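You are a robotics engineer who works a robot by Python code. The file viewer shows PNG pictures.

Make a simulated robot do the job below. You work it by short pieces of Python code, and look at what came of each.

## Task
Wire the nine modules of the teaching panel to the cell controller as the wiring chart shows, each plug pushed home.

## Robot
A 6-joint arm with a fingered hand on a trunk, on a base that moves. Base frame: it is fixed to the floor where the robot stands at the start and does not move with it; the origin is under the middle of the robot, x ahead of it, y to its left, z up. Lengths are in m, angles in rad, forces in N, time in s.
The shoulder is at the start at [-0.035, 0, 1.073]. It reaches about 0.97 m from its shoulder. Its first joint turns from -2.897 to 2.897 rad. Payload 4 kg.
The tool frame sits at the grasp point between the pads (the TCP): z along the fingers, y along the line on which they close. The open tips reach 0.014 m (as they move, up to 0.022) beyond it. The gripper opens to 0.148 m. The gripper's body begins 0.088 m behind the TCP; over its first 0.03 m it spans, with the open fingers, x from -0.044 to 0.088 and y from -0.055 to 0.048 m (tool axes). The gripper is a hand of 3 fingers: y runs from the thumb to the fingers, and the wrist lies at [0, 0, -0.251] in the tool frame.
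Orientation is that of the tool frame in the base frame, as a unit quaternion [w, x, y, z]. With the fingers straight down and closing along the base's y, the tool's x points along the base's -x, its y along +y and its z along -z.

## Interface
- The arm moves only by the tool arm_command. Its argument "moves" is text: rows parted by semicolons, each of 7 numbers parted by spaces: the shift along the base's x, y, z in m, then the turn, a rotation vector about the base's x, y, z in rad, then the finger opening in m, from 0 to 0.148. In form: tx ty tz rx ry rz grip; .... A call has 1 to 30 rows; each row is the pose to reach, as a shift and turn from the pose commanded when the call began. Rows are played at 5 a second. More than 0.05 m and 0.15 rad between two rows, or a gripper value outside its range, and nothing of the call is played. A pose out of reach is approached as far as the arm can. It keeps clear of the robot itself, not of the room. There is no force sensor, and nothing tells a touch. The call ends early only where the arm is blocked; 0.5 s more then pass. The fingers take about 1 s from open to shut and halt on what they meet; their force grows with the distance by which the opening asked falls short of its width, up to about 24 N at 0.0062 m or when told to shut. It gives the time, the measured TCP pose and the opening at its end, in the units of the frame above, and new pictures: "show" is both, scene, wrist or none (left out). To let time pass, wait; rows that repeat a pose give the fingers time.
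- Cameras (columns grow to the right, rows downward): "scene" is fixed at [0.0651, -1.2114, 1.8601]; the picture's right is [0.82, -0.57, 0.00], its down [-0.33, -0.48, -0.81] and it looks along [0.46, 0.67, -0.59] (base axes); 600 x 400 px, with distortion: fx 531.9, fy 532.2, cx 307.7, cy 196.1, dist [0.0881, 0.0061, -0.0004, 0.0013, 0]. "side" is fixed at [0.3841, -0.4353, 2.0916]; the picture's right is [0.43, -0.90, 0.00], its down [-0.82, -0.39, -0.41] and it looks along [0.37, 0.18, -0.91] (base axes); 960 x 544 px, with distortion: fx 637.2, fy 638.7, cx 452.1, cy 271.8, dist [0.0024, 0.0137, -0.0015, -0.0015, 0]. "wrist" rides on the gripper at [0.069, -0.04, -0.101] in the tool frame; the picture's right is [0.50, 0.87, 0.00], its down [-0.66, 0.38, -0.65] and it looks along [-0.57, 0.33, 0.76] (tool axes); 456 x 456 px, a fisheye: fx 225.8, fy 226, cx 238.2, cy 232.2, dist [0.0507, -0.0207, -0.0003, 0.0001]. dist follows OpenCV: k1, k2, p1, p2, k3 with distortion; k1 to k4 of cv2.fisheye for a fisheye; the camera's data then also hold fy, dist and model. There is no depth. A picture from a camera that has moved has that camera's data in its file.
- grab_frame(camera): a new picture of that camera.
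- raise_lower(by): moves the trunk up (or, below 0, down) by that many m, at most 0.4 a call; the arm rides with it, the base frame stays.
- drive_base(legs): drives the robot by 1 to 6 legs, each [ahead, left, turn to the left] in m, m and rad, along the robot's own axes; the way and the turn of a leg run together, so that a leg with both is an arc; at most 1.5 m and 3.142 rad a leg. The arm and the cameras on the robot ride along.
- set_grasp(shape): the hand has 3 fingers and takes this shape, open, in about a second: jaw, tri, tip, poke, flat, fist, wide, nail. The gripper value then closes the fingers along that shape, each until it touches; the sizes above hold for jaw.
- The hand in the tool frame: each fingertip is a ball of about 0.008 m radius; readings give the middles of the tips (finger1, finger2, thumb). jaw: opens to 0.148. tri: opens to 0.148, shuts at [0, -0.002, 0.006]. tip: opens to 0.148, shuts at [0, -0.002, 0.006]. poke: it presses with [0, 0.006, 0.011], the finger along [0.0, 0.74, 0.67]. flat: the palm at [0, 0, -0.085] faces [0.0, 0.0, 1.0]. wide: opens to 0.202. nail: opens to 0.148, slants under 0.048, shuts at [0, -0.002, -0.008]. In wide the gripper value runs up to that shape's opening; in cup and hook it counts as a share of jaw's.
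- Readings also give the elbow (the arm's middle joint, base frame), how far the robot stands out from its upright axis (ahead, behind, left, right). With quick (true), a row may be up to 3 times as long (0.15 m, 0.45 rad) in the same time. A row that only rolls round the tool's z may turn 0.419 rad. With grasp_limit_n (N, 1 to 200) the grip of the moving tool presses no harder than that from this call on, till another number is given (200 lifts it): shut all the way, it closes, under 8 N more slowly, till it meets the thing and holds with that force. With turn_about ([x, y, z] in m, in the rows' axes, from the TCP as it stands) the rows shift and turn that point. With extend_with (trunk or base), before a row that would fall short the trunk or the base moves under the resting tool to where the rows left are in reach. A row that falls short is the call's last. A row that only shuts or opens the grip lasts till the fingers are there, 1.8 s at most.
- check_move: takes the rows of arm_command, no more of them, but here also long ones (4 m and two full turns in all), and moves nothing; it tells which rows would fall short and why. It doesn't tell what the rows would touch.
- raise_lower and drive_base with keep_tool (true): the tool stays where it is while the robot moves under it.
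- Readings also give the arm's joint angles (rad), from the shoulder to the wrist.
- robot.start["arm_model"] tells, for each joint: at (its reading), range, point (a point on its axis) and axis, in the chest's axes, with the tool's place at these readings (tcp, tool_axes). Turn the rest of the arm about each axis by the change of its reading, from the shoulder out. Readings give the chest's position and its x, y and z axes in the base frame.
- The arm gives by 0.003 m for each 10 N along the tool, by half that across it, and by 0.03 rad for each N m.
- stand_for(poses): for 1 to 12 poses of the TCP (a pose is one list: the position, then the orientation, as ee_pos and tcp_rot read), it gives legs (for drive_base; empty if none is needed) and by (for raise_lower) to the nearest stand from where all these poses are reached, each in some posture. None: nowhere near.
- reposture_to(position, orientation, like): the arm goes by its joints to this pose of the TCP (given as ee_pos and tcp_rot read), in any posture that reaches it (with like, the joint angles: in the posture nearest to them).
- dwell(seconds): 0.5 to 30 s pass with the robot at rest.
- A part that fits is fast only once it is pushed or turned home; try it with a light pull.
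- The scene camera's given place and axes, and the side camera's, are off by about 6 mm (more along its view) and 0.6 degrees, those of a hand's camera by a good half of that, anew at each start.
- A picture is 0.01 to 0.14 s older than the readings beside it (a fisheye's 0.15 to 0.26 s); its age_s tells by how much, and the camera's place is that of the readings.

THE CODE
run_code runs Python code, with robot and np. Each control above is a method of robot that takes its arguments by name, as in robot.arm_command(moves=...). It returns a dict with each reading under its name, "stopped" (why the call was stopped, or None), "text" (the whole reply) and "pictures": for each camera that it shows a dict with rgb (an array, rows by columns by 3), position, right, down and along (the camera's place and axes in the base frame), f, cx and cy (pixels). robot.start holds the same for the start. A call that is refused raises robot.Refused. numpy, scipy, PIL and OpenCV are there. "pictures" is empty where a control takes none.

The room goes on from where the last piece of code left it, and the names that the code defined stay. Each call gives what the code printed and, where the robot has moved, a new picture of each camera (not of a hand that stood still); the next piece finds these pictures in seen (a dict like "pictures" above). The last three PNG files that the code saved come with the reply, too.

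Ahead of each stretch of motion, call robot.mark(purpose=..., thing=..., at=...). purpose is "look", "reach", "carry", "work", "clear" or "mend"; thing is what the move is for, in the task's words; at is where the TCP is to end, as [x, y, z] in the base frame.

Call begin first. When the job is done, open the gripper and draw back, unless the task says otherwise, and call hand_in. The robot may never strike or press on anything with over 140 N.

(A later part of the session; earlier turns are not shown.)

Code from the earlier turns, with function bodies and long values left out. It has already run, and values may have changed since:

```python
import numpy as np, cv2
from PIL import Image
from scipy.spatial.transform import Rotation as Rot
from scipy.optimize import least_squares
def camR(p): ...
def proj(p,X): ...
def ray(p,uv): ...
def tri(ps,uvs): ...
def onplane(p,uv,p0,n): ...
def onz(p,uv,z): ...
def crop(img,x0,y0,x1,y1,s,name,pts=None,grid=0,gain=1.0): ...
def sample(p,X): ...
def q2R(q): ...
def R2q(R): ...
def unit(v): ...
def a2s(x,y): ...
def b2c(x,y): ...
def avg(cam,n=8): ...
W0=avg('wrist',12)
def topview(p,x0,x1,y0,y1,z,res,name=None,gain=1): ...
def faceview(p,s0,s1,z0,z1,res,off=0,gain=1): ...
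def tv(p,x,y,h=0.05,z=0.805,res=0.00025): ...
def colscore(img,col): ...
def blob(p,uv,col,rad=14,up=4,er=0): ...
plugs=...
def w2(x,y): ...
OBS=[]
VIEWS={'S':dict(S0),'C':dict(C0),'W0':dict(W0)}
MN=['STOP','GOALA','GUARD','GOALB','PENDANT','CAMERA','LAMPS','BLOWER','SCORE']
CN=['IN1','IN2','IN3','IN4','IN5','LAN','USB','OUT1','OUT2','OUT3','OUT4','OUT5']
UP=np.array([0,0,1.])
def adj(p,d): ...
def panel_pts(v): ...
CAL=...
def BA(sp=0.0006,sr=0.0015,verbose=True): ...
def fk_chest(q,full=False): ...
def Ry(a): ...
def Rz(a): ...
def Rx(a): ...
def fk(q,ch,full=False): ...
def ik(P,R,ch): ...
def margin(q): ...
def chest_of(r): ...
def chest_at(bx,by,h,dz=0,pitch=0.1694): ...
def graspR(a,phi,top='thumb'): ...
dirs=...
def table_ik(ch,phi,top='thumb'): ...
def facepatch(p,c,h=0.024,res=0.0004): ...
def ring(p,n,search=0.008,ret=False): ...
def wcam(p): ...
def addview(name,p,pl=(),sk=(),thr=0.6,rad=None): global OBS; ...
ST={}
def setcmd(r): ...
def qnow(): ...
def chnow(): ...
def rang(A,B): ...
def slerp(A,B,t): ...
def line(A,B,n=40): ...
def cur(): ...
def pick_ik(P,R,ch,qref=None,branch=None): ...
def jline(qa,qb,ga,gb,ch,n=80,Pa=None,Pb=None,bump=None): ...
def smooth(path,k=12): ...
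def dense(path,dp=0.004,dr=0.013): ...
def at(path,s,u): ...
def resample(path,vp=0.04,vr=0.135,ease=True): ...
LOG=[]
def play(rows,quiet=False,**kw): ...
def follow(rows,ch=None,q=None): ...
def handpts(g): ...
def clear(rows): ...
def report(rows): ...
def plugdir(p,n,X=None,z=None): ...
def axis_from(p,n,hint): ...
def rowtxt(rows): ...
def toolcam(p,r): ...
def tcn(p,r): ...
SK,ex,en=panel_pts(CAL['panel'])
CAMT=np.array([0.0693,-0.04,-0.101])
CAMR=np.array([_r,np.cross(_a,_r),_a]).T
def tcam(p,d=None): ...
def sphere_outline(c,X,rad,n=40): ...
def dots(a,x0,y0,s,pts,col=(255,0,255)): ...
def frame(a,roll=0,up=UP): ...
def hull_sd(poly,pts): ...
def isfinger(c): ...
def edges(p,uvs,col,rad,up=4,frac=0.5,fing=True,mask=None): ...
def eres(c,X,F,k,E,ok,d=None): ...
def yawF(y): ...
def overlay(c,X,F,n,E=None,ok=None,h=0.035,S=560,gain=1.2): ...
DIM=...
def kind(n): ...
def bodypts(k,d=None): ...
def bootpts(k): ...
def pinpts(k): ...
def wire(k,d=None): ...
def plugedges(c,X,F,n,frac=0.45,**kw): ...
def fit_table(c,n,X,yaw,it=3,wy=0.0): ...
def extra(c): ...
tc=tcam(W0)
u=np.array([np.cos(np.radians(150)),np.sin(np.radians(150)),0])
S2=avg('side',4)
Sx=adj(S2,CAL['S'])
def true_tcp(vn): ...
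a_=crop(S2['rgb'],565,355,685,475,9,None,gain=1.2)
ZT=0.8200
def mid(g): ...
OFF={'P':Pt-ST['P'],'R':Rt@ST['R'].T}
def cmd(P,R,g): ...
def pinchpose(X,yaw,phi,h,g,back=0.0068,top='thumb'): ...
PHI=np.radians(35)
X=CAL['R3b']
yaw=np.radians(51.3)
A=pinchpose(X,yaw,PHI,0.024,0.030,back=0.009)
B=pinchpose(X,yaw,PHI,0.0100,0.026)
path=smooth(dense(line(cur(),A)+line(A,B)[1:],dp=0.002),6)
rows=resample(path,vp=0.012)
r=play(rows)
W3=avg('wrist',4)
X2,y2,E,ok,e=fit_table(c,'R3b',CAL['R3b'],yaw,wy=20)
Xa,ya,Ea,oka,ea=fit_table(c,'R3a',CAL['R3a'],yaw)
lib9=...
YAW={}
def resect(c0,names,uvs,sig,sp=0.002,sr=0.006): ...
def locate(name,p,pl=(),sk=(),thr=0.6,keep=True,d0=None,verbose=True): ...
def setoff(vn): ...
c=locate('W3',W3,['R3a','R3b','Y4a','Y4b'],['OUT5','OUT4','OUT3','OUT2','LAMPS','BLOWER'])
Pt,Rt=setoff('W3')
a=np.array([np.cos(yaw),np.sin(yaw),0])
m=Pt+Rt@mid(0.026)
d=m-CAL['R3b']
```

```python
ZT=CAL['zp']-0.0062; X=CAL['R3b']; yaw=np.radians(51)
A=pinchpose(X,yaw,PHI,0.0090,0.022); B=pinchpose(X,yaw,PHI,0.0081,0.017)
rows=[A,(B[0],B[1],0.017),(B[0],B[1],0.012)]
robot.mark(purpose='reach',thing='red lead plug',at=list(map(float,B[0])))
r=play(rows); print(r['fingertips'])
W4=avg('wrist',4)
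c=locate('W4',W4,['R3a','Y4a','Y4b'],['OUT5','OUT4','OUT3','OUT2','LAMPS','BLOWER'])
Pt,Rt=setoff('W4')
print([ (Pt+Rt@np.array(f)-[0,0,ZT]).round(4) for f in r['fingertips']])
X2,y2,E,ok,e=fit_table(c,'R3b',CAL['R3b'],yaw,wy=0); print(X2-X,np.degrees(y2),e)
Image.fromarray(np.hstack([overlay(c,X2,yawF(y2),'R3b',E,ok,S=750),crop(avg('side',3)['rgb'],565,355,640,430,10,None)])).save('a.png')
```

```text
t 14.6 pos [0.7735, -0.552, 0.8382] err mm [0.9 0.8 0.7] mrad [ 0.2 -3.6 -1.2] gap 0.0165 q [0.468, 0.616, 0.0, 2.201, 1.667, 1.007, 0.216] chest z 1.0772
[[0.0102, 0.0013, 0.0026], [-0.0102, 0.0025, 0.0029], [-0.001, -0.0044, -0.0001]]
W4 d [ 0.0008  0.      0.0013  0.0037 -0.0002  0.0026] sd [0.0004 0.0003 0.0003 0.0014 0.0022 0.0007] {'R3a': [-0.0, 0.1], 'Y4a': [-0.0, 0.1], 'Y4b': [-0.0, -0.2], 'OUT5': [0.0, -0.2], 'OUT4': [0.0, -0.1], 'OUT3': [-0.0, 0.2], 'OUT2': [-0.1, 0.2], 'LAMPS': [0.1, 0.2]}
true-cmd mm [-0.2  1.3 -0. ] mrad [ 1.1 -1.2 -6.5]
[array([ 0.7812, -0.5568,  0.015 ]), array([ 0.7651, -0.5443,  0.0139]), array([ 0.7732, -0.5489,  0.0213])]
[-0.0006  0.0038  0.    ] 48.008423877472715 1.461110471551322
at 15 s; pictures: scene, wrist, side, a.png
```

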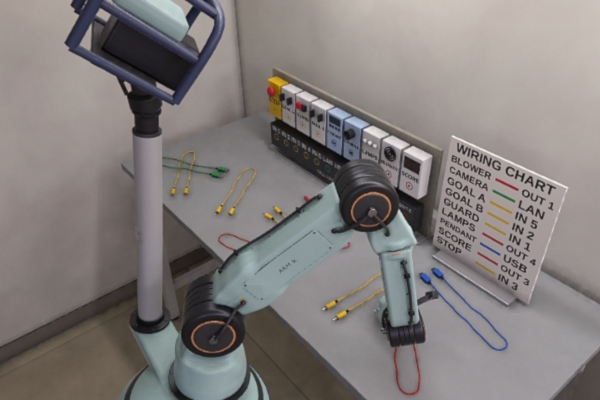

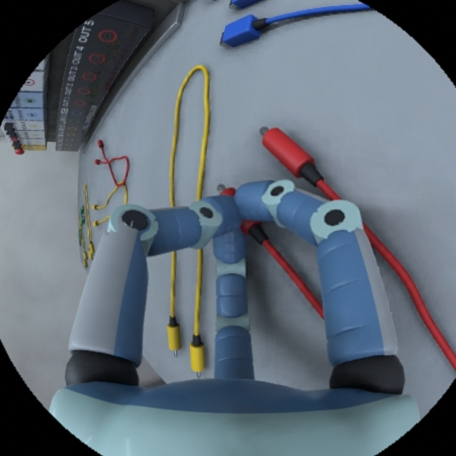

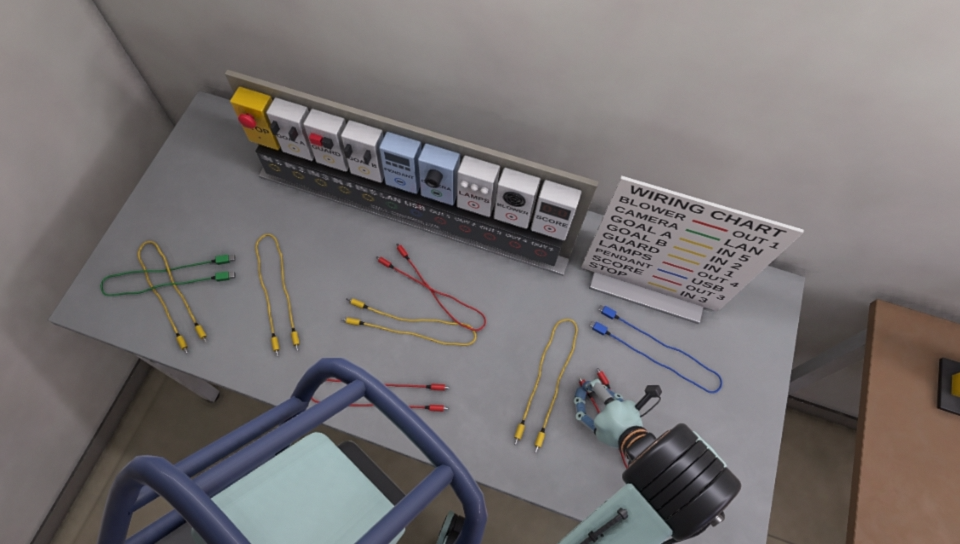

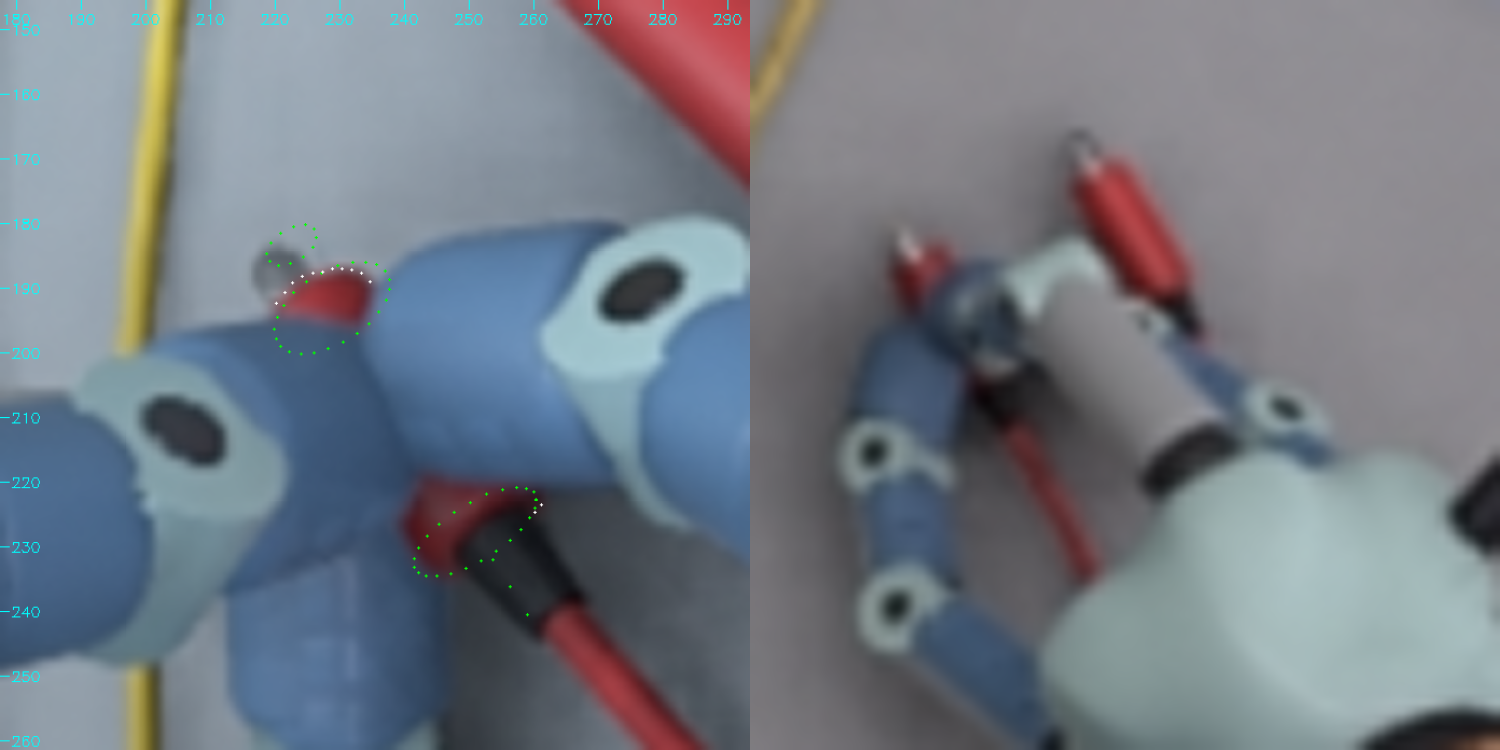

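```python
robot.mark(purpose='carry',thing='red lead plug',at=list(map(float,ST['P']+UP*0.035)))
rows=[(ST['P']+UP*h,ST['R'],ST['g']) for h in (0.005,0.013,0.024,0.035)]
r=play(rows); print(r['fingertips'])
W5=avg('wrist',4); S5=avg('side',4)
Image.fromarray(np.hstack([crop(W4['rgb'],190,160,290,260,7,None,grid=10),crop(W5['rgb'],190,160,290,260,7,None,grid=10)])).save('a.png')
crop(S5['rgb'],565,355,640,430,10,'b.png');
```

```text
t 15.8 pos [0.7727, -0.5517, 0.8715] err mm [ 0.1  1.1 -1. ] mrad [-0.1 -4.4 -3.7] gap 0.0165 q [0.475, 0.52, 0.0, 2.224, 1.614, 1.004, 0.304] chest z 1.0772
[[0.0096, 0.0016, 0.0031], [-0.0102, 0.0025, 0.0029], [-0.001, -0.0044, -0.0001]]
at 16 s; pictures: scene, wrist, side, a.png, b.png
```

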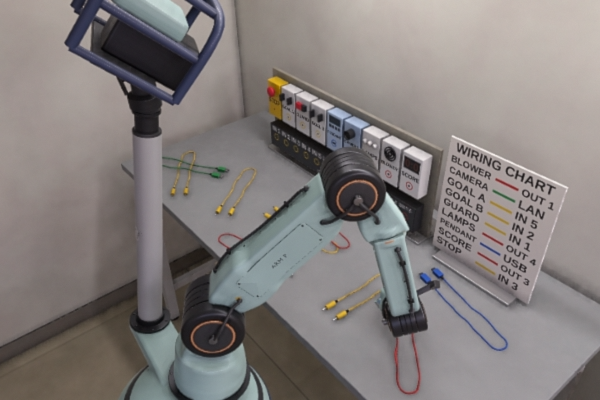

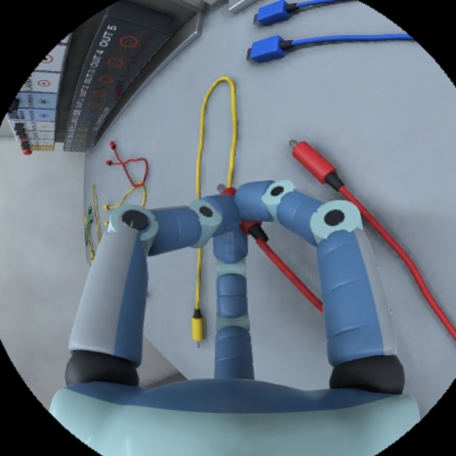

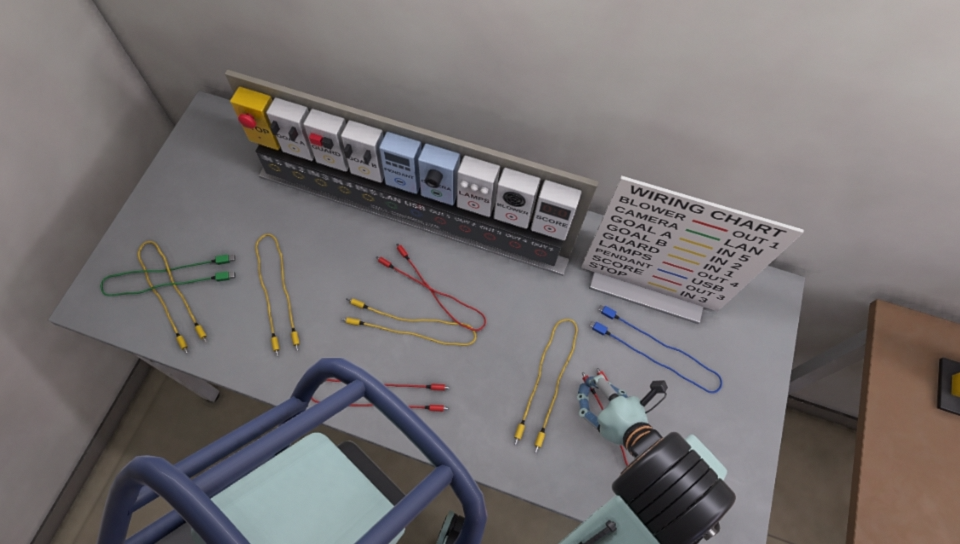

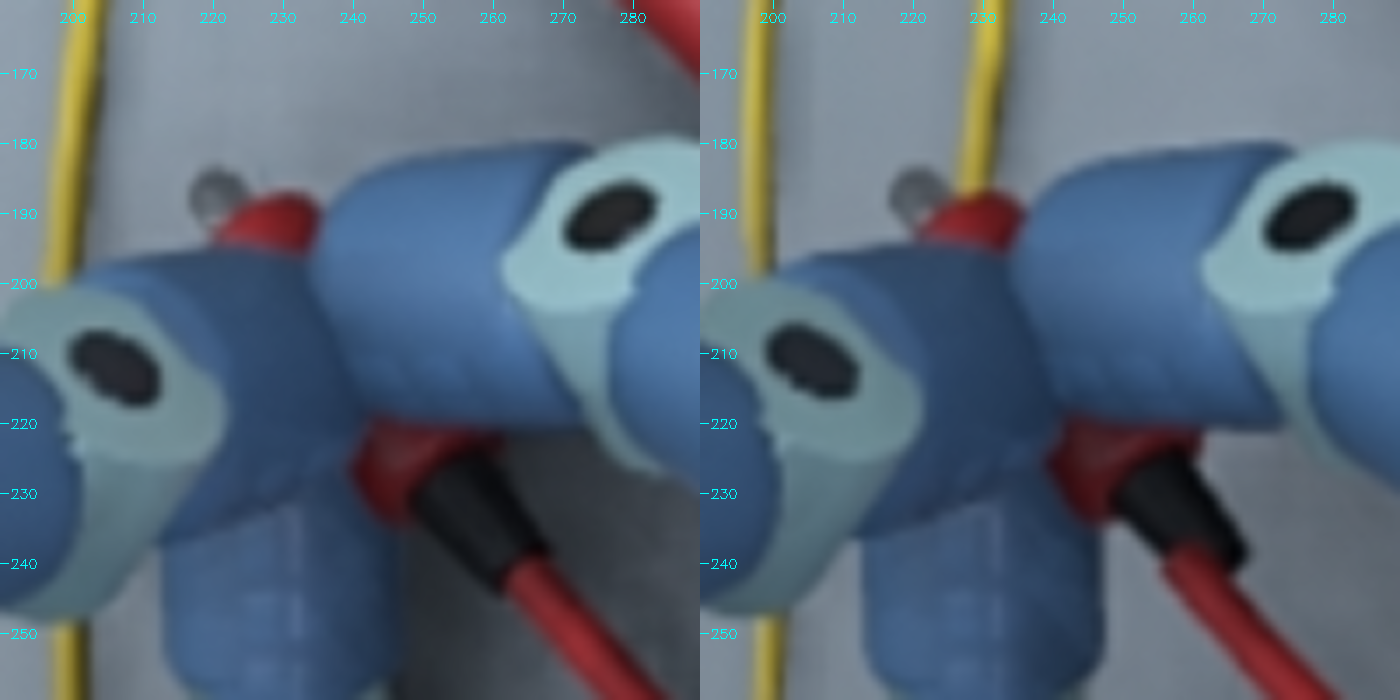

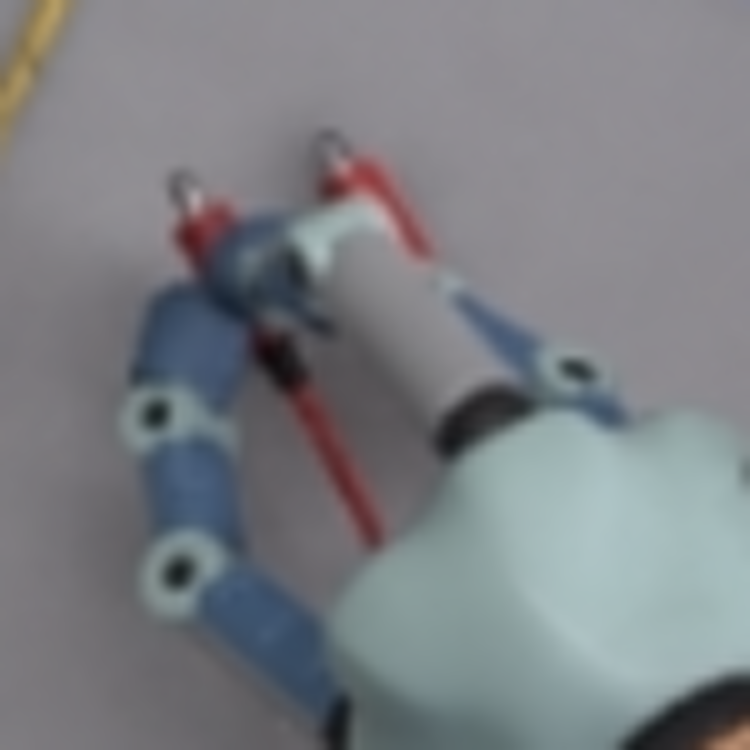

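```python
lib10='''
from scipy.spatial import ConvexHull
for k in DIM: DIM[k].update(bl=0.011,b0=0.0085,b1=0.006,tip=0.001)
def circ(x,r,n=32):
    t=np.linspace(0,2*np.pi,n,endpoint=False); return np.c_[np.full(n,x),r*np.cos(t),r*np.sin(t)]
def parts(k,d=None):
    d=d or DIM[k]; L=d['L']; boot=np.vstack([circ(-L/2,d['b0']/2),circ(-L/2-d['bl'],d['b1']/2)])
    if k in 'RY': pin=np.vstack([circ(L/2,d['pd']/2),circ(L/2+d['pl']-d['tip'],d['pd']/2),circ(L/2+d['pl'],max(d['pd']/2-d['tip'],1e-4))])
    else: pin=np.array([[L/2+x,y*d['pw']/2,z*d['ph']/2] for x in (0,d['pl']) for y in (-1,1) for z in (-1,1)])
    return [bodypts(k,d),pin,boot]
def rgbat(img,uv):
    sh=uv.shape[:-1]; u=uv.reshape(-1,1,2).astype(np.float32)
    return cv2.remap(img,u[...,0],u[...,1],cv2.INTER_CUBIC).reshape(*sh,3)
def isbody(c,k):
    r,g,b=c[...,0],c[...,1],c[...,2]; s=r+g+b+10
    if k=='R': return (r-(g+b)/2)/s>0.13
    if k=='Y': return ((r+g)/2-b)/s>0.10
    if k=='G': return (g-(r+b)/2)/s>0.10
    return (b-g)/s>0.19
def find_edges(c,X,F,k,rng=2.5,use=(0,1,2)):
    img=c['rgb'].astype(np.float32); Ps=[proj(c,X+p@F.T) for p in parts(k)]; Hs=[ConvexHull(p) for p in Ps]
    v=unit(X-c['position'])@F[:,0]; order=[1,0,2] if v>0 else [2,0,1]; out=[]; fish=c['model']=='fisheye'
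    for j in use:
        V=Ps[j][Hs[j].vertices]; V=np.vstack([V,V[:1]]); s=np.r_[0,np.cumsum(np.linalg.norm(np.diff(V,axis=0),axis=1))]
        u=np.arange(0,s[-1],1.0 if fish else 0.7); Q=np.c_[np.interp(u,s,V[:,0]),np.interp(u,s,V[:,1])]
        T=np.roll(Q,-1,0)-np.roll(Q,1,0); N=np.c_[T[:,1],-T[:,0]]; N/=np.linalg.norm(N,axis=1)[:,None]
        keep=np.ones(len(Q),bool)
        for i in order[order.index(j)+1:]: keep&=hull_sd(Ps[i],Q)>1.2
        if j==0: keep&=hull_sd(Ps[order[0]],Q)>0.5
        t=np.arange(-rng-2,rng+2.01,0.25); prof=rgbat(img,Q[:,None]+N[:,None]*t[None,:,None])
        for i in np.where(keep)[0]:
            p=prof[i]; g=np.linalg.norm(p[4:]-p[:-4],axis=1); tt=t[2:-2]; w=6 if fish else 5
            best=None
            for m in np.where((g[1:-1]>=g[:-2])&(g[1:-1]>g[2:]))[0]+1:
                if abs(tt[m])>rng or g[m]<9: continue
                ci=p[max(m+2-w,0)]; co=p[min(m+2+w,len(t)-1)]
                if j==0: good=isbody(ci,k) and not isbody(co,k)
                elif j==2: good=ci.max()<75 and not isbody(ci,k) and co.max()>ci.max()+15
                else: good=not isbody(ci,k) and not isbody(co,k)
                if fish and (isfinger(ci) and not isbody(ci,k) and j!=2 or (isfinger(co) and not isbody(co,k))): good=False
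                sc=g[m]*np.exp(-(tt[m]/rng)**2)
                if good and (best is None or sc>best[0]): best=(sc,tt[m]+0.25*(g[m-1]-g[m+1])/(2*(g[m-1]-2*g[m]+g[m+1])))
            if best: out.append([*(Q[i]+N[i]*best[1]),j])
    return np.array(out).reshape(-1,3)
def eres2(c,X,F,k,E,d=None):
    r=np.zeros(len(E))
    for j,p in enumerate(parts(k,d)):
        m=E[:,2]==j
        if m.any(): r[m]=hull_sd(proj(c,X+p@F.T),E[m,:2])*(1 if j!=1 else 0.6)
    return r
def ov2(c,X,F,k,E=None,h=0.032,S=700,gain=1.2,extra=None,cen=None):
    px=c['f']/np.linalg.norm(X-c['position']); rad=int(px*h); s=max(2,int(np.ceil(S/(2*rad)))); u=proj(c,X if cen is None else cen)[0]
    x0=int(np.clip(u[0]-rad,0,c['rgb'].shape[1]-2*rad)); y0=int(np.clip(u[1]-rad,0,c['rgb'].shape[0]-2*rad))
    a=crop(c['rgb'],x0,y0,x0+2*rad,y0+2*rad,s,None,gain=gain,grid=10)
    for p in parts(k):
        P_=proj(c,X+p@F.T); V=P_[ConvexHull(P_).vertices]; V=np.vstack([V,V[:1]]); l=np.r_[0,np.cumsum(np.linalg.norm(np.diff(V,axis=0),axis=1))]; t=np.arange(0,l[-1],10/s)
        dots(a,x0,y0,s,np.c_[np.interp(t,l,V[:,0]),np.interp(t,l,V[:,1])],(0,255,0) if k!='G' else (255,0,255))
    if E is not None: dots(a,x0,y0,s,E[:,:2],(255,255,255))
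    if extra is not None: dots(a,x0,y0,s,proj(c,extra),(0,255,255))
    return cv2.resize(a,(S,S),interpolation=cv2.INTER_AREA)
def fit_flat(c,k,X,yaw,wy=0,rngs=(3,2,1.5)):
    X=np.array(X,float); y0=yaw
    for rng in rngs:
        E=find_edges(c,X,yawF(yaw),k,rng)
        s=least_squares(lambda v:np.r_[eres2(c,np.r_[v[:2],X[2]],yawF(v[2]),k,E),wy*(v[2]-y0)],[X[0],X[1],yaw],loss='cauchy',f_scale=0.4,x_scale=[1e-3,1e-3,.05])
        X[:2]=s.x[:2]; yaw=s.x[2]
    return X,yaw,E,np.median(np.abs(s.fun))
def fit_dims(k,items,keys):
    for it in range(3):
        Es=[find_edges(c,X,yawF(y),k,2.0) for c,X,y in items]; n=len(keys)
        def f(v):
            d=dict(DIM[k]); d.update(zip(keys,v[:n]))
            return np.concatenate([eres2(c,np.r_[v[n+3*i:n+3*i+2],X[2]],yawF(v[n+3*i+2]),k,Es[i],d) for i,(c,X,y) in enumerate(items)]+[(v[:n]-d0)/0.003])
        d0=np.array([DIM[k][q] for q in keys])
        s=least_squares(f,np.r_[d0,np.ravel([[X[0],X[1],y] for c,X,y in items])],loss='cauchy',f_scale=0.4,x_scale='jac')
        DIM[k].update(zip(keys,map(float,s.x[:n]))); items=[(c,np.r_[s.x[n+3*i:n+3*i+2],X[2]],s.x[n+3*i+2]) for i,(c,X,y) in enumerate(items)]
    print(k,{q:round(DIM[k][q]*1000,2) for q in keys},np.median(np.abs(s.fun))); return items,Es
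def vcam(vn): return adj(wcam(VIEWS[vn]),CAL[vn])
'''
open('lib10.py','w').write(lib10); exec(lib10)
DIM['R']['pl']=0.008
items=[(vcam('W3'),CAL['R3b'],YAW['R3b']),(vcam('W3'),CAL['R3a'],YAW['R3a']),(vcam('W2'),CAL['R3a'],YAW['R3a']),(vcam('W4'),CAL['R3a'],YAW['R3a'])]
items,Es=fit_dims('R',items,['L','D','pl','pd','bl','b0','b1'])
T=[ov2(c,X,yawF(y),'R',E,S=530) for (c,X,y),E in zip(items,Es)][:3]
for it_ in items: print(it_[1],np.degrees(it_[2]))
items=[(vcam(v),CAL[n],YAW[n]) for v in ('W3','W4') for n in ('Y4a','Y4b')]+[(vcam('W2'),CAL['Y4a'],YAW['Y4a'])]
items,Es=fit_dims('Y',items,['L','D','pl','pd','bl','b0','b1'])
T+=[ov2(c,X,yawF(y),'Y',E,S=530) for (c,X,y),E in zip(items,Es)][:3]
Image.fromarray(np.vstack([np.hstack(T[:3]),np.hstack(T[3:])])).save('a.png')
```

```text
R {'L': 28.35, 'D': 12.37, 'pl': 8.12, 'pd': 5.02, 'bl': 9.75, 'b0': 7.93, 'b1': 5.64} 0.12430113541677201
[ 0.7771 -0.5461  0.8261] 50.97087994230018
[ 0.8092 -0.5725  0.8262] 51.03078094308513
[ 0.8094 -0.5722  0.8262] 50.870091430266086
[ 0.8092 -0.5725  0.8262] 51.51863813212601
Y {'L': 27.81, 'D': 12.76, 'pl': 13.45, 'pd': 2.58, 'bl': 7.53, 'b0': 7.95, 'b1': 6.4} 0.15324729728379793
at 16 s; pictures: a.png
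```

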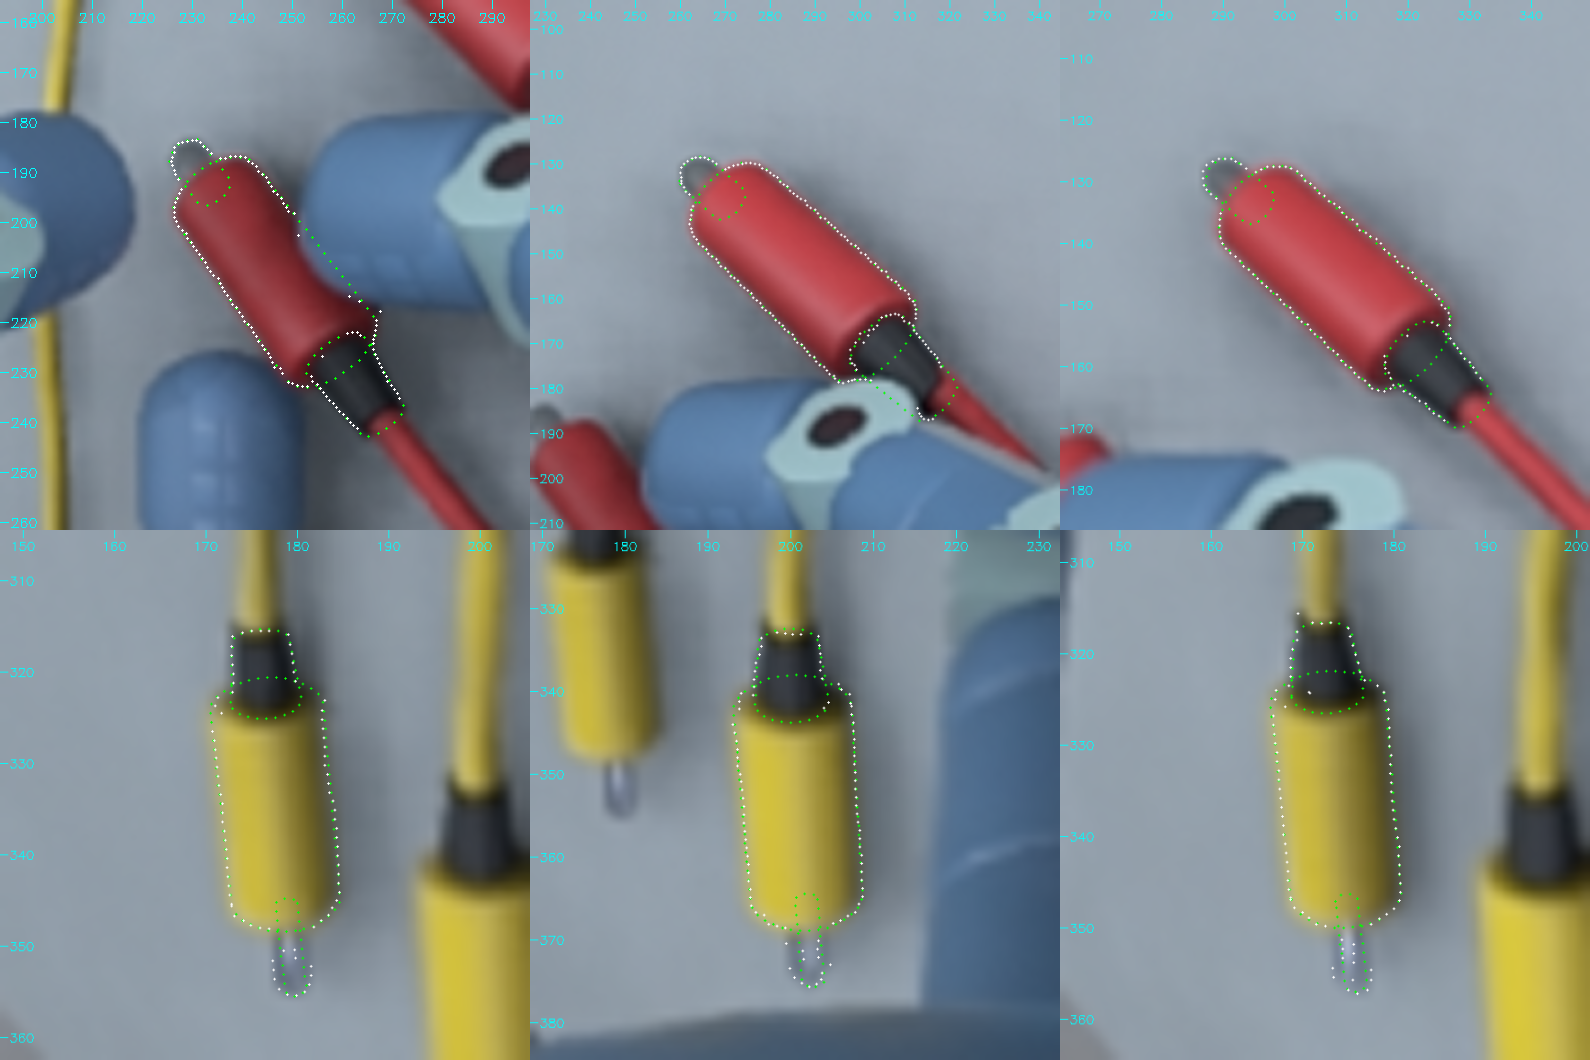

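```python
DIM['Y'].update(L=0.028,D=0.0127,pl=0.0135,pd=0.0035,bl=0.0095,b0=0.008,b1=0.0057); DIM['R'].update(pd=0.0052,pl=0.0083)
lib11='''
def handF(v):
    # plug frame in tool axes (thumb up): v = pitch, yaw, roll
    F0=np.array([[0,0,1.],[-1,0,0],[0,-1,0]]).T
    return F0@Ry(-v[0])@Rz(v[1])@Rx(v[2])
def fit_hand(W,k,x0,x_sd=0.0006,xm=0.0,others=(),rngs=(5,3,2,1.5),verbose=True,prior=None):
    c=tcam(W); x=np.array(x0,float); x0=x.copy()
    for rng in rngs:
        E=find_edges(c,x[:3],handF(x[3:]),k,rng)
        Eo=[find_edges(o,x[:3],handF(x[3:]),k,min(rng,1.5),use=(0,)) for o in others]
        def f(v):
            F=handF(v[3:]); r=[eres2(c,v[:3],F,k,E)/0.5]+[eres2(o,v[:3],F,k,e)/0.4 for o,e in zip(others,Eo)]
            r=[np.sign(q)*np.sqrt(np.log1p(q*q)) for q in r]
            r.append([((v[:3]-F[:,0]*0.004)[0]-xm)/x_sd,v[4]/0.06,(v[5]-x0[5])/(0.001 if k in 'RY' else 0.08),(v[3]-x0[3])/0.3])
            if prior is not None: r.append((v-prior[0])/prior[1])
            return np.concatenate(r)
        s=least_squares(f,x,x_scale=[1e-3]*3+[.03]*3); x=s.x
    C=np.linalg.inv(s.jac.T@s.jac); F=handF(x[3:]); tip=x[:3]+F[:,0]*(DIM[k]['L']/2+DIM[k]['pl'])
    if verbose: print('centre',np.round(x[:3]*1000,2),'pitch/yaw/roll',np.round(np.degrees(x[3:]),1),'sd',np.round(np.sqrt(np.diag(C))*[1e3,1e3,1e3,57,57,57],2),'tip',np.round(tip*1000,2),'n',len(E),[len(e) for e in Eo],'med',np.median(np.abs(eres2(c,x[:3],F,k,E))).round(2))
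    return x,E,Eo
def intool(c,P,R):
    o=dict(c); o['position']=R.T@(c['position']-P)
    for q in ('right','down','along'): o[q]=R.T@c[q]
    return o
'''
open('lib11.py','w').write(lib11); exec(lib11)
print(handF([0.6,0,0]))
c=locate('W5',W5,['R3a','Y4a'],['OUT5','OUT4','OUT3','OUT2','LAMPS','BLOWER'])
Pt,Rt=setoff('W5')
x0=[0,0.003,0.009,np.radians(36),0,0]
x,E,_=fit_hand(W5,'R',x0)
x4,E4,_=fit_hand(W4,'R',x)
xf,Ef,_=fit_hand(W5,'R',x,x_sd=0.005)
so=intool(adj(S5,CAL['S']),Pt,Rt)
xs,Es_,Eo=fit_hand(W5,'R',x,x_sd=0.005,others=[so])
Image.fromarray(np.hstack([ov2(tcam(W5),x[:3],handF(x[3:]),'R',E,S=780),ov2(so,x[:3],handF(x[3:]),'R',Eo[0],S=780)])).save('a.png')
```

```text
[[ 0.     -1.      0.    ]
 [-0.5646  0.     -0.8253]
 [ 0.8253  0.     -0.5646]]
W5 d [ 0.0021 -0.0008  0.0022  0.003  -0.0007  0.0057] sd [0.0005 0.0004 0.0004 0.0016 0.0025 0.0008] {'R3a': [-0.1, 0.0], 'Y4a': [0.0, -0.0], 'OUT5': [0.2, -0.2], 'OUT4': [0.0, 0.0], 'OUT3': [0.1, 0.1], 'OUT2': [-0.2, 0.1], 'LAMPS': [-0.2, -0.0], 'BLOWER': [-0.1, -0.0]}
true-cmd mm [-0.5  1.  -4.1] mrad [-1.6 -0.3 -7.9]
centre [-1.2   2.7  11.48] pitch/yaw/roll [38.7  1.5 -0. ] sd [0.33 0.23 0.56 0.64 0.44 0.06] tip [ -1.78 -11.33  29.03] n 75 [] med 0.17
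centre [-0.74  2.4  10.5 ] pitch/yaw/roll [38.3  2.  -0. ] sd [0.35 0.23 0.58 0.7  0.49 0.06] tip [ -1.5  -11.54  28.12] n 80 [] med 0.13
centre [-2.03  3.26 12.86] pitch/yaw/roll [39.9  0.6  0. ] sd [0.45 0.3  0.73 0.79 0.54 0.06] tip [ -2.27 -11.15  30.11] n 73 [] med 0.19
centre [-0.7   2.38 10.69] pitch/yaw/roll [38.2  1.7 -0. ] sd [0.25 0.18 0.42 0.63 0.44 0.06] tip [ -1.38 -11.51  28.34] n 76 [11] med 0.23
at 16 s; pictures: a.png
```

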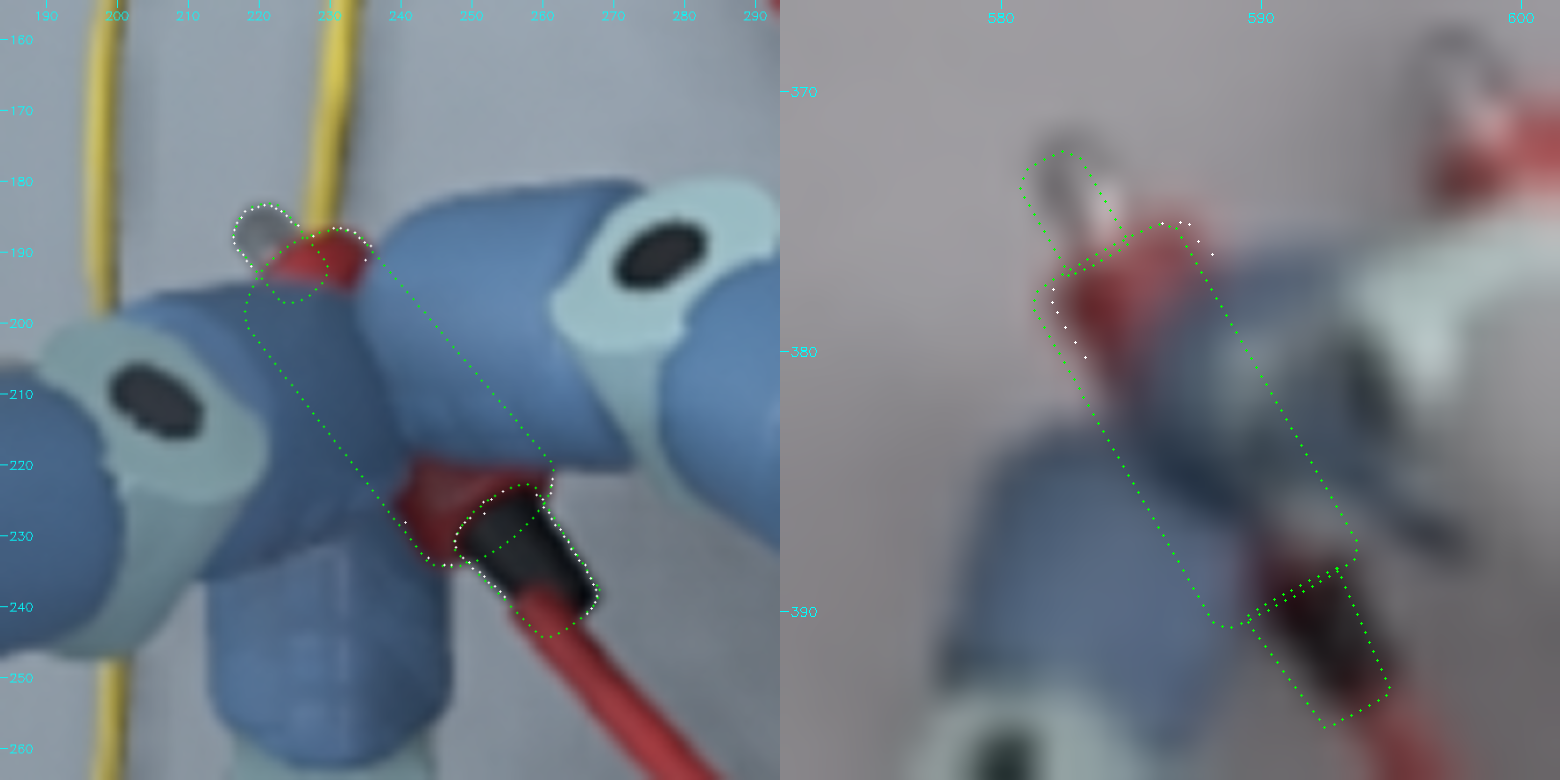

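```python
ch=chest_at(0.3382,-0.5325,-0.0061)
print(chnow()[0],ch[0])
HIST=[('W2',0),('W3',1),('W4',2),('W5',3)]
for vn,i in HIST:
    L=LOG[i]; Pt,Rt=true_tcp(vn); qr=np.array(L[3]['joint angles'])
    qt=pick_ik(Pt,Rt,ch,qr); qc=pick_ik(L[0],L[1],ch,qr)
    Vw=VIEWS[vn]; Rc=camR(Vw)@CAMR.T; Pc=Vw['position']-Rc@CAMT; qv=pick_ik(Pc,Rc,ch,qr)
    print(vn,'qcmd',qc.round(3)); print('   true-cmd',((qt-qc)*1000).round(1),' read-cmd',((qr-qc)*1000).round(1),' campose-cmd',((qv-qc)*1000).round(1), ((Pc-L[0])*1000).round(1))
```

```text
[ 0.2739 -0.5327  1.0772] [ 0.2738 -0.5321  1.0773]
W2 qcmd [0.552 0.52  0.    2.244 1.567 1.069 0.278]
   true-cmd [-8.4 -2.3  0.   0.1  1.1  3.2 -8. ]  read-cmd [-1.9 -2.1  0.   4.3  2.  -2.7 -1.6]  campose-cmd [-7.  -6.1  0.   7.   4.3 -2.4 -0.6] [-0.7  3.7  1.2]
W3 qcmd [0.473 0.607 0.    2.199 1.657 1.005 0.24 ]
   true-cmd [-2.1 -1.7  0.   4.4  7.8  1.3 -2. ]  read-cmd [-1.7  1.8  0.   1.6  2.9  2.2 -3.1]  campose-cmd [-4.7 -0.2  0.  -2.3  3.7  0.7  1.6] [1.8 1.6 0.7]
W4 qcmd [0.468 0.617 0.    2.197 1.661 1.007 0.222]
   true-cmd [-3.  -1.   0.   6.7 13.2  0.  -6.9]  read-cmd [-0.4 -0.5  0.   3.8  5.6  0.4 -6.2]  campose-cmd [-1.  -4.4  0.   4.8  3.2  0.4 -0.1] [-0.5  0.9  1.4]
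W5 qcmd [0.475 0.52  0.    2.219 1.607 1.004 0.311]
   true-cmd [ -3.8   7.8   0.    6.7  20.5  -3.9 -17.9]  read-cmd [-0.2  0.1  0.   5.4  6.7 -0.2 -7.2]  campose-cmd [ -0.6   0.5   0.    7.1   8.8  -0.6 -12.1] [-1.4  0.7 -1. ]
at 16 s; pictures: none, as the robot has not moved
```

```python
HP={'x':(xs+x4)/2,'k':'R'}
def tip_hand():
    x=HP['x']; k=HP['k']; F=handF(x[3:]); return x[:3]+F[:,0]*(DIM[k]['L']/2+DIM[k]['pl']),F
def sockpose(n,dist,roll=0,dl=0,dz=0):
    SK,ex,en=panel_pts(CAL['panel']); t,F=tip_hand(); R=frame(en,roll)@F.T
    return SK[n]-en*dist+ex*dl+UP*dz-R@t,R
def blendj(A,B,qa,qb,ch,lift=0.0,n=80):
    path=jline(qa,qb,A[2],B[2],ch,n); out=[]
    eA=A[0]-path[0][0]; eB=B[0]-path[-1][0]; rA=A[1]@path[0][1].T; rB=B[1]@path[-1][1].T
    for t,(P,R,g) in zip(np.linspace(0,1,n),path): out.append((P+eA*(1-t)+eB*t+UP*lift*np.sin(np.pi*t),slerp(rA,rB,t)@R,g))
    return out
OFF['P']=np.array([0,0.002,0.0]); OFF['R']=np.eye(3)
g=ST['g']; A=cmd(*sockpose('OUT4',0.055),g); B=cmd(*sockpose('OUT4',0.014),g)
ch=chnow(); qa=pick_ik(ST['P'],ST['R'],ch,qnow()); qb=pick_ik(A[0],A[1],ch,branch=1); print(qa,qb)
path=smooth(dense(blendj(cur(),A,qa,qb,ch,lift=0.025)+line(A,B)[1:]),10)
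rows=resample(path,vp=0.028,vr=0.11); Q=report(rows)
for r_ in rows: print(r_[0])
print(robot.check_move(moves=rowtxt(rows))['text'])
```

```text
[0.4739 0.5193 0.     2.2199 1.6087 1.0038 0.3106] [-0.4997  0.4983  0.      2.0266 -2.3596  0.5531 -0.4965]
rows 54 clear table/panel/chart/wall [-0.012  0.019  0.119  0.909]
 margin 0.35 max dq [0.02 0.03 0.   0.06 0.08 0.03 0.04] end q [-0.47  0.56  0.    1.89 -2.31  0.48 -0.59]
[ 0.7675 -0.5469  0.8711]
[ 0.7569 -0.5359  0.8682]
[ 0.7432 -0.5238  0.8647]
[ 0.7292 -0.5135  0.8614]
[ 0.7149 -0.5051  0.8581]
[ 0.7006 -0.4985  0.855 ]
[ 0.6865 -0.4937  0.852 ]
[ 0.6728 -0.4907  0.8491]
[ 0.6597 -0.4894  0.8464]
[ 0.6472 -0.4896  0.8439]
[ 0.6357 -0.4913  0.8414]
[ 0.6251 -0.4944  0.8392]
[ 0.6157 -0.4987  0.8371]
[ 0.6075 -0.5041  0.8352]
[ 0.6007 -0.5104  0.8335]
[ 0.5953 -0.5174  0.832 ]
[ 0.5913 -0.5251  0.8307]
[ 0.5889 -0.5332  0.8296]
[ 0.588  -0.5416  0.8287]
[ 0.5886 -0.5501  0.828 ]
[ 0.5909 -0.5585  0.8276]
[ 0.5946 -0.5667  0.8273]
[ 0.5998 -0.5745  0.8273]
[ 0.6064 -0.5818  0.8275]
[ 0.6143 -0.5883  0.828 ]
[ 0.6236 -0.5941  0.8286]
[ 0.634  -0.5989  0.8296]
[ 0.6454 -0.6026  0.8307]
[ 0.6578 -0.6051  0.8321]
[ 0.671  -0.6064  0.8337]
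[ 0.6849 -0.6063  0.8355]
[ 0.6993 -0.6048  0.8375]
[ 0.7142 -0.6019  0.8397]
[ 0.7292 -0.5975  0.8422]
[ 0.7444 -0.5915  0.8448]
[ 0.7595 -0.5841  0.8476]
[ 0.7744 -0.5751  0.8505]
[ 0.789  -0.5647  0.8536]
[ 0.8031 -0.5528  0.8568]
[ 0.8166 -0.5395  0.8602]
[ 0.8293 -0.5248  0.8636]
[ 0.8411 -0.509   0.8672]
[ 0.852  -0.4919  0.8707]
[ 0.8618 -0.4737  0.8744]
[ 0.8704 -0.4546  0.878 ]
[ 0.8777 -0.4346  0.8816]
[ 0.8837 -0.4139  0.8853]
[ 0.8884 -0.3926  0.8888]
[ 0.8916 -0.3707  0.8923]
[ 0.8934 -0.3486  0.8957]
[ 0.8937 -0.3261  0.8991]
[ 0.9066 -0.3089  0.9013]
[ 0.9248 -0.3069  0.9013]
[ 0.934  -0.306   0.9013]
Traceback (most recent call last):
  File "code27", line 19, in <module>
    print(robot.check_move(moves=rowtxt(rows))['text'])
          ~~~~~~~~~~~~~~~~^^^^^^^^^^^^^^^^^^^^
Refused: the rows must be a list of 1 to 30 entries
at 16 s; pictures: none, as the robot has not moved
```

```python
lib12='''
def wpath(A,B,qa,qb,ch,lift=0.03,n=80,bulge=np.zeros(3),gend=0.7):
    out=[]; q=qa.copy(); Q=[]
    for t in np.linspace(0,1,n):
        P=A[0]+(B[0]-A[0])*t+(UP*lift+bulge)*np.sin(np.pi*t); q[4:]=(qa+(qb-qa)*t)[4:]
        for it in range(12):
            p,R=fk(q,ch); e=P-p
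            if np.linalg.norm(e)<1e-6: break
            J=np.array([(fk(q+1e-5*np.eye(7)[i],ch)[0]-p)/1e-5 for i in (0,1,3)]).T
            q[[0,1,3]]+=np.clip(np.linalg.solve(J.T@J+1e-5*np.eye(3),J.T@e),-.2,.2)
        p,R=fk(q,ch); out.append((p,R,A[2]+(B[2]-A[2])*min(1,t/gend))); Q.append(q.copy())
    return out,np.array(Q)
def checkrows(rows):
    idx=np.unique(np.round(np.linspace(0,len(rows)-1,min(30,len(rows)))).astype(int))
    return robot.check_move(moves=rowtxt([rows[i] for i in idx]))['text'].split('fingertips')[0].strip()
'''
open('lib12.py','w').write(lib12); exec(lib12)
qb=pick_ik(A[0],A[1],ch,branch=-1); print(qa,qb)
p1,Q1=wpath(cur(),A,qa,qb,ch,lift=0.03)
path=smooth(dense(p1+line(A,B)[1:]),6)
rows=resample(path,vp=0.026,vr=0.10); Q=report(rows)
for r_,q in zip(rows,Q): print(r_[0],r_[1][:,2],q.round(2))
print(checkrows(rows))
```

```text
[0.4739 0.5193 0.     2.2199 1.6087 1.0038 0.3106] [-0.4997  0.4983  0.      2.0266  0.782  -0.5531  2.6451]
rows 16 clear table/panel/chart/wall [0.037 0.019 0.134 0.909]
 margin 0.35 max dq [0.11 0.06 0.   0.06 0.1  0.14 0.22] end q [-0.47  0.56  0.    1.89  0.84 -0.48  2.55]
[ 0.776  -0.5459  0.876 ] [ 0.4907  0.6267 -0.6054] [0.44 0.49 0.   2.21 1.59 0.96 0.38]
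[ 0.7832 -0.5314  0.8833] [ 0.4518  0.5963 -0.6635] [0.38 0.44 0.   2.2  1.54 0.87 0.52]
[ 0.793  -0.5117  0.8926] [ 0.4164  0.5407 -0.7309] [0.29 0.37 0.   2.18 1.47 0.74 0.7 ]
[ 0.8035 -0.4906  0.9015] [ 0.4003  0.4695 -0.787 ] [0.19 0.32 0.   2.16 1.4  0.6  0.91]
[ 0.8143 -0.4688  0.909 ] [ 0.4056  0.3912 -0.8261] [0.08 0.29 0.   2.14 1.33 0.46 1.12]
[ 0.8252 -0.4468  0.9145] [ 0.4298  0.3137 -0.8467] [-0.03  0.27  0.    2.12  1.25  0.32  1.33]
[ 0.8358 -0.4254  0.9175] [ 0.4676  0.2441 -0.8496] [-0.12  0.27  0.    2.11  1.18  0.19  1.53]
[ 0.846  -0.405   0.9183] [ 0.5136  0.1851 -0.8379] [-0.21  0.28  0.    2.1   1.13  0.06  1.71]
[ 0.8556 -0.3857  0.9172] [ 0.5638  0.1375 -0.8144] [-0.28  0.31  0.    2.09  1.02 -0.07  1.93]
[ 0.8647 -0.3673  0.9148] [ 0.6154  0.1013 -0.7816] [-0.35  0.34  0.    2.08  0.97 -0.19  2.1 ]
[ 0.8733 -0.35    0.9114] [ 0.6664  0.0757 -0.7418] [-0.4   0.38  0.    2.06  0.92 -0.3   2.26]
[ 0.8815 -0.3335  0.9075] [ 0.7151  0.0599 -0.6965] [-0.45  0.43  0.    2.05  0.86 -0.4   2.42]
[ 0.8892 -0.3181  0.9035] [ 0.7604  0.0528 -0.6473] [-0.48  0.47  0.    2.04  0.81 -0.5   2.57]
[ 0.9086 -0.3085  0.9014] [ 0.7833  0.0517 -0.6194] [-0.49  0.52  0.    1.98  0.8  -0.53  2.61]
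[ 0.9255 -0.3068  0.9013] [ 0.7834  0.0517 -0.6194] [-0.47  0.54  0.    1.92  0.82 -0.5   2.58]
[ 0.934  -0.306   0.9013] [ 0.7834  0.0517 -0.6194] [-0.47  0.56  0.    1.89  0.84 -0.48  2.55]
every row is in reach
at 16 s; pictures: scene, wrist, side
```

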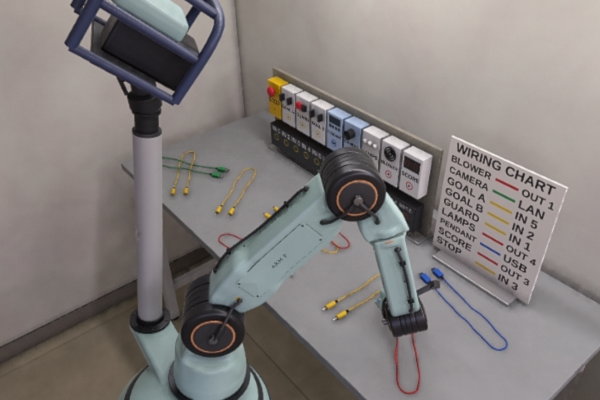

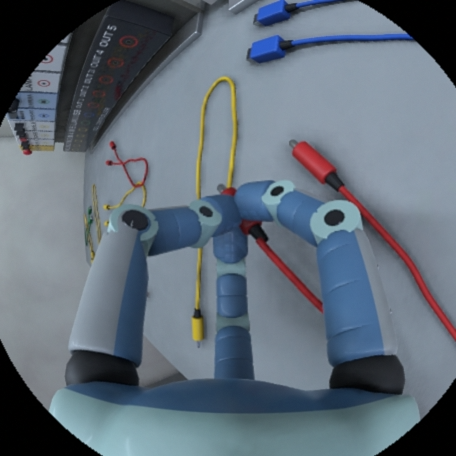

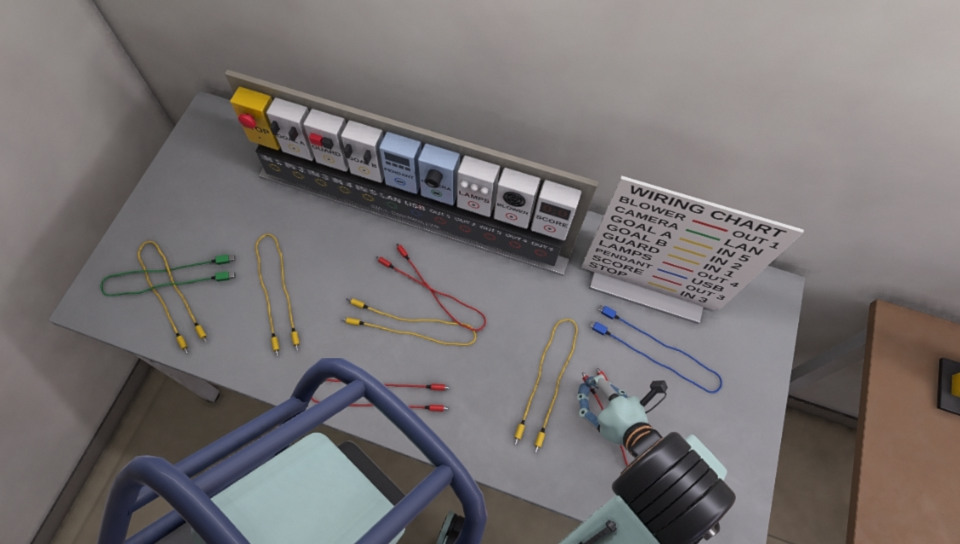

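```python
robot.mark(purpose='carry',thing='red lead plug to OUT 4',at=list(map(float,B[0])))
r=play(rows); print(r['fingertips'])
W6=avg('wrist',4)
SK,ex,en=panel_pts(CAL['panel'])
crop(W6['rgb'],60,40,400,300,4,'a.png',pts=proj(wcam(W6),[SK[n] for n in CN+MN]),gain=1.4,grid=20);
```

```text
t 18.1 pos [0.8484, -0.3972, 0.9161] err mm [-85.6 -91.2  14.8] mrad [-177.6  288.4  374. ] gap 0.0164 q [-0.232, 0.293, 0.0, 2.096, 1.335, 0.019, 1.536] chest z 1.0772
STOPPED time: 18.1
ee_pos: [0.8484, -0.3972, 0.9161]
tcp_rot: [-0.218, 0.82, -0.493, 0.19]
finger_gap: 0.0164
shape: jaw
fingertips: [[0.0096, 0.0016, 0.0031], [-0.0115, 0.0023, 0.0025], [-0.0003, -0.0041, -0.0005]]
joint angles: [-0.232, 0.293, 0.0, 2.096, 1.335, 0.019, 1.536]
elbow: [0.4998, -0.4984, 1.39]
out of reach, approached as far as the arm can: row 9 (row 9: the arm can't take that pose from this posture; short by 0.015 m and 0.07 rad)
joints allow a turn about the tool's z of: [2.967, -5.934]
trunk travel left (down, up): [-0.225, 0.092]
robot x, y, heading: [0.3369, -0.5322, -0.009]
stands out: [0.538, 0.302, 0.356, 0.26]
chest position: [0.274, -0.533, 1.0772]
chest axes: [[0.9857, -0.006, -0.1686], [0.0062, 1.0, 0.0002], [0.1686, -0.0012, 0.9857]]
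Traceback (most recent call last):
  File "code29", line 3, in <module>
    r=play(rows); print(r['fingertips'])
RuntimeError: stopped
at 18 s; pictures: scene, wrist, side
```

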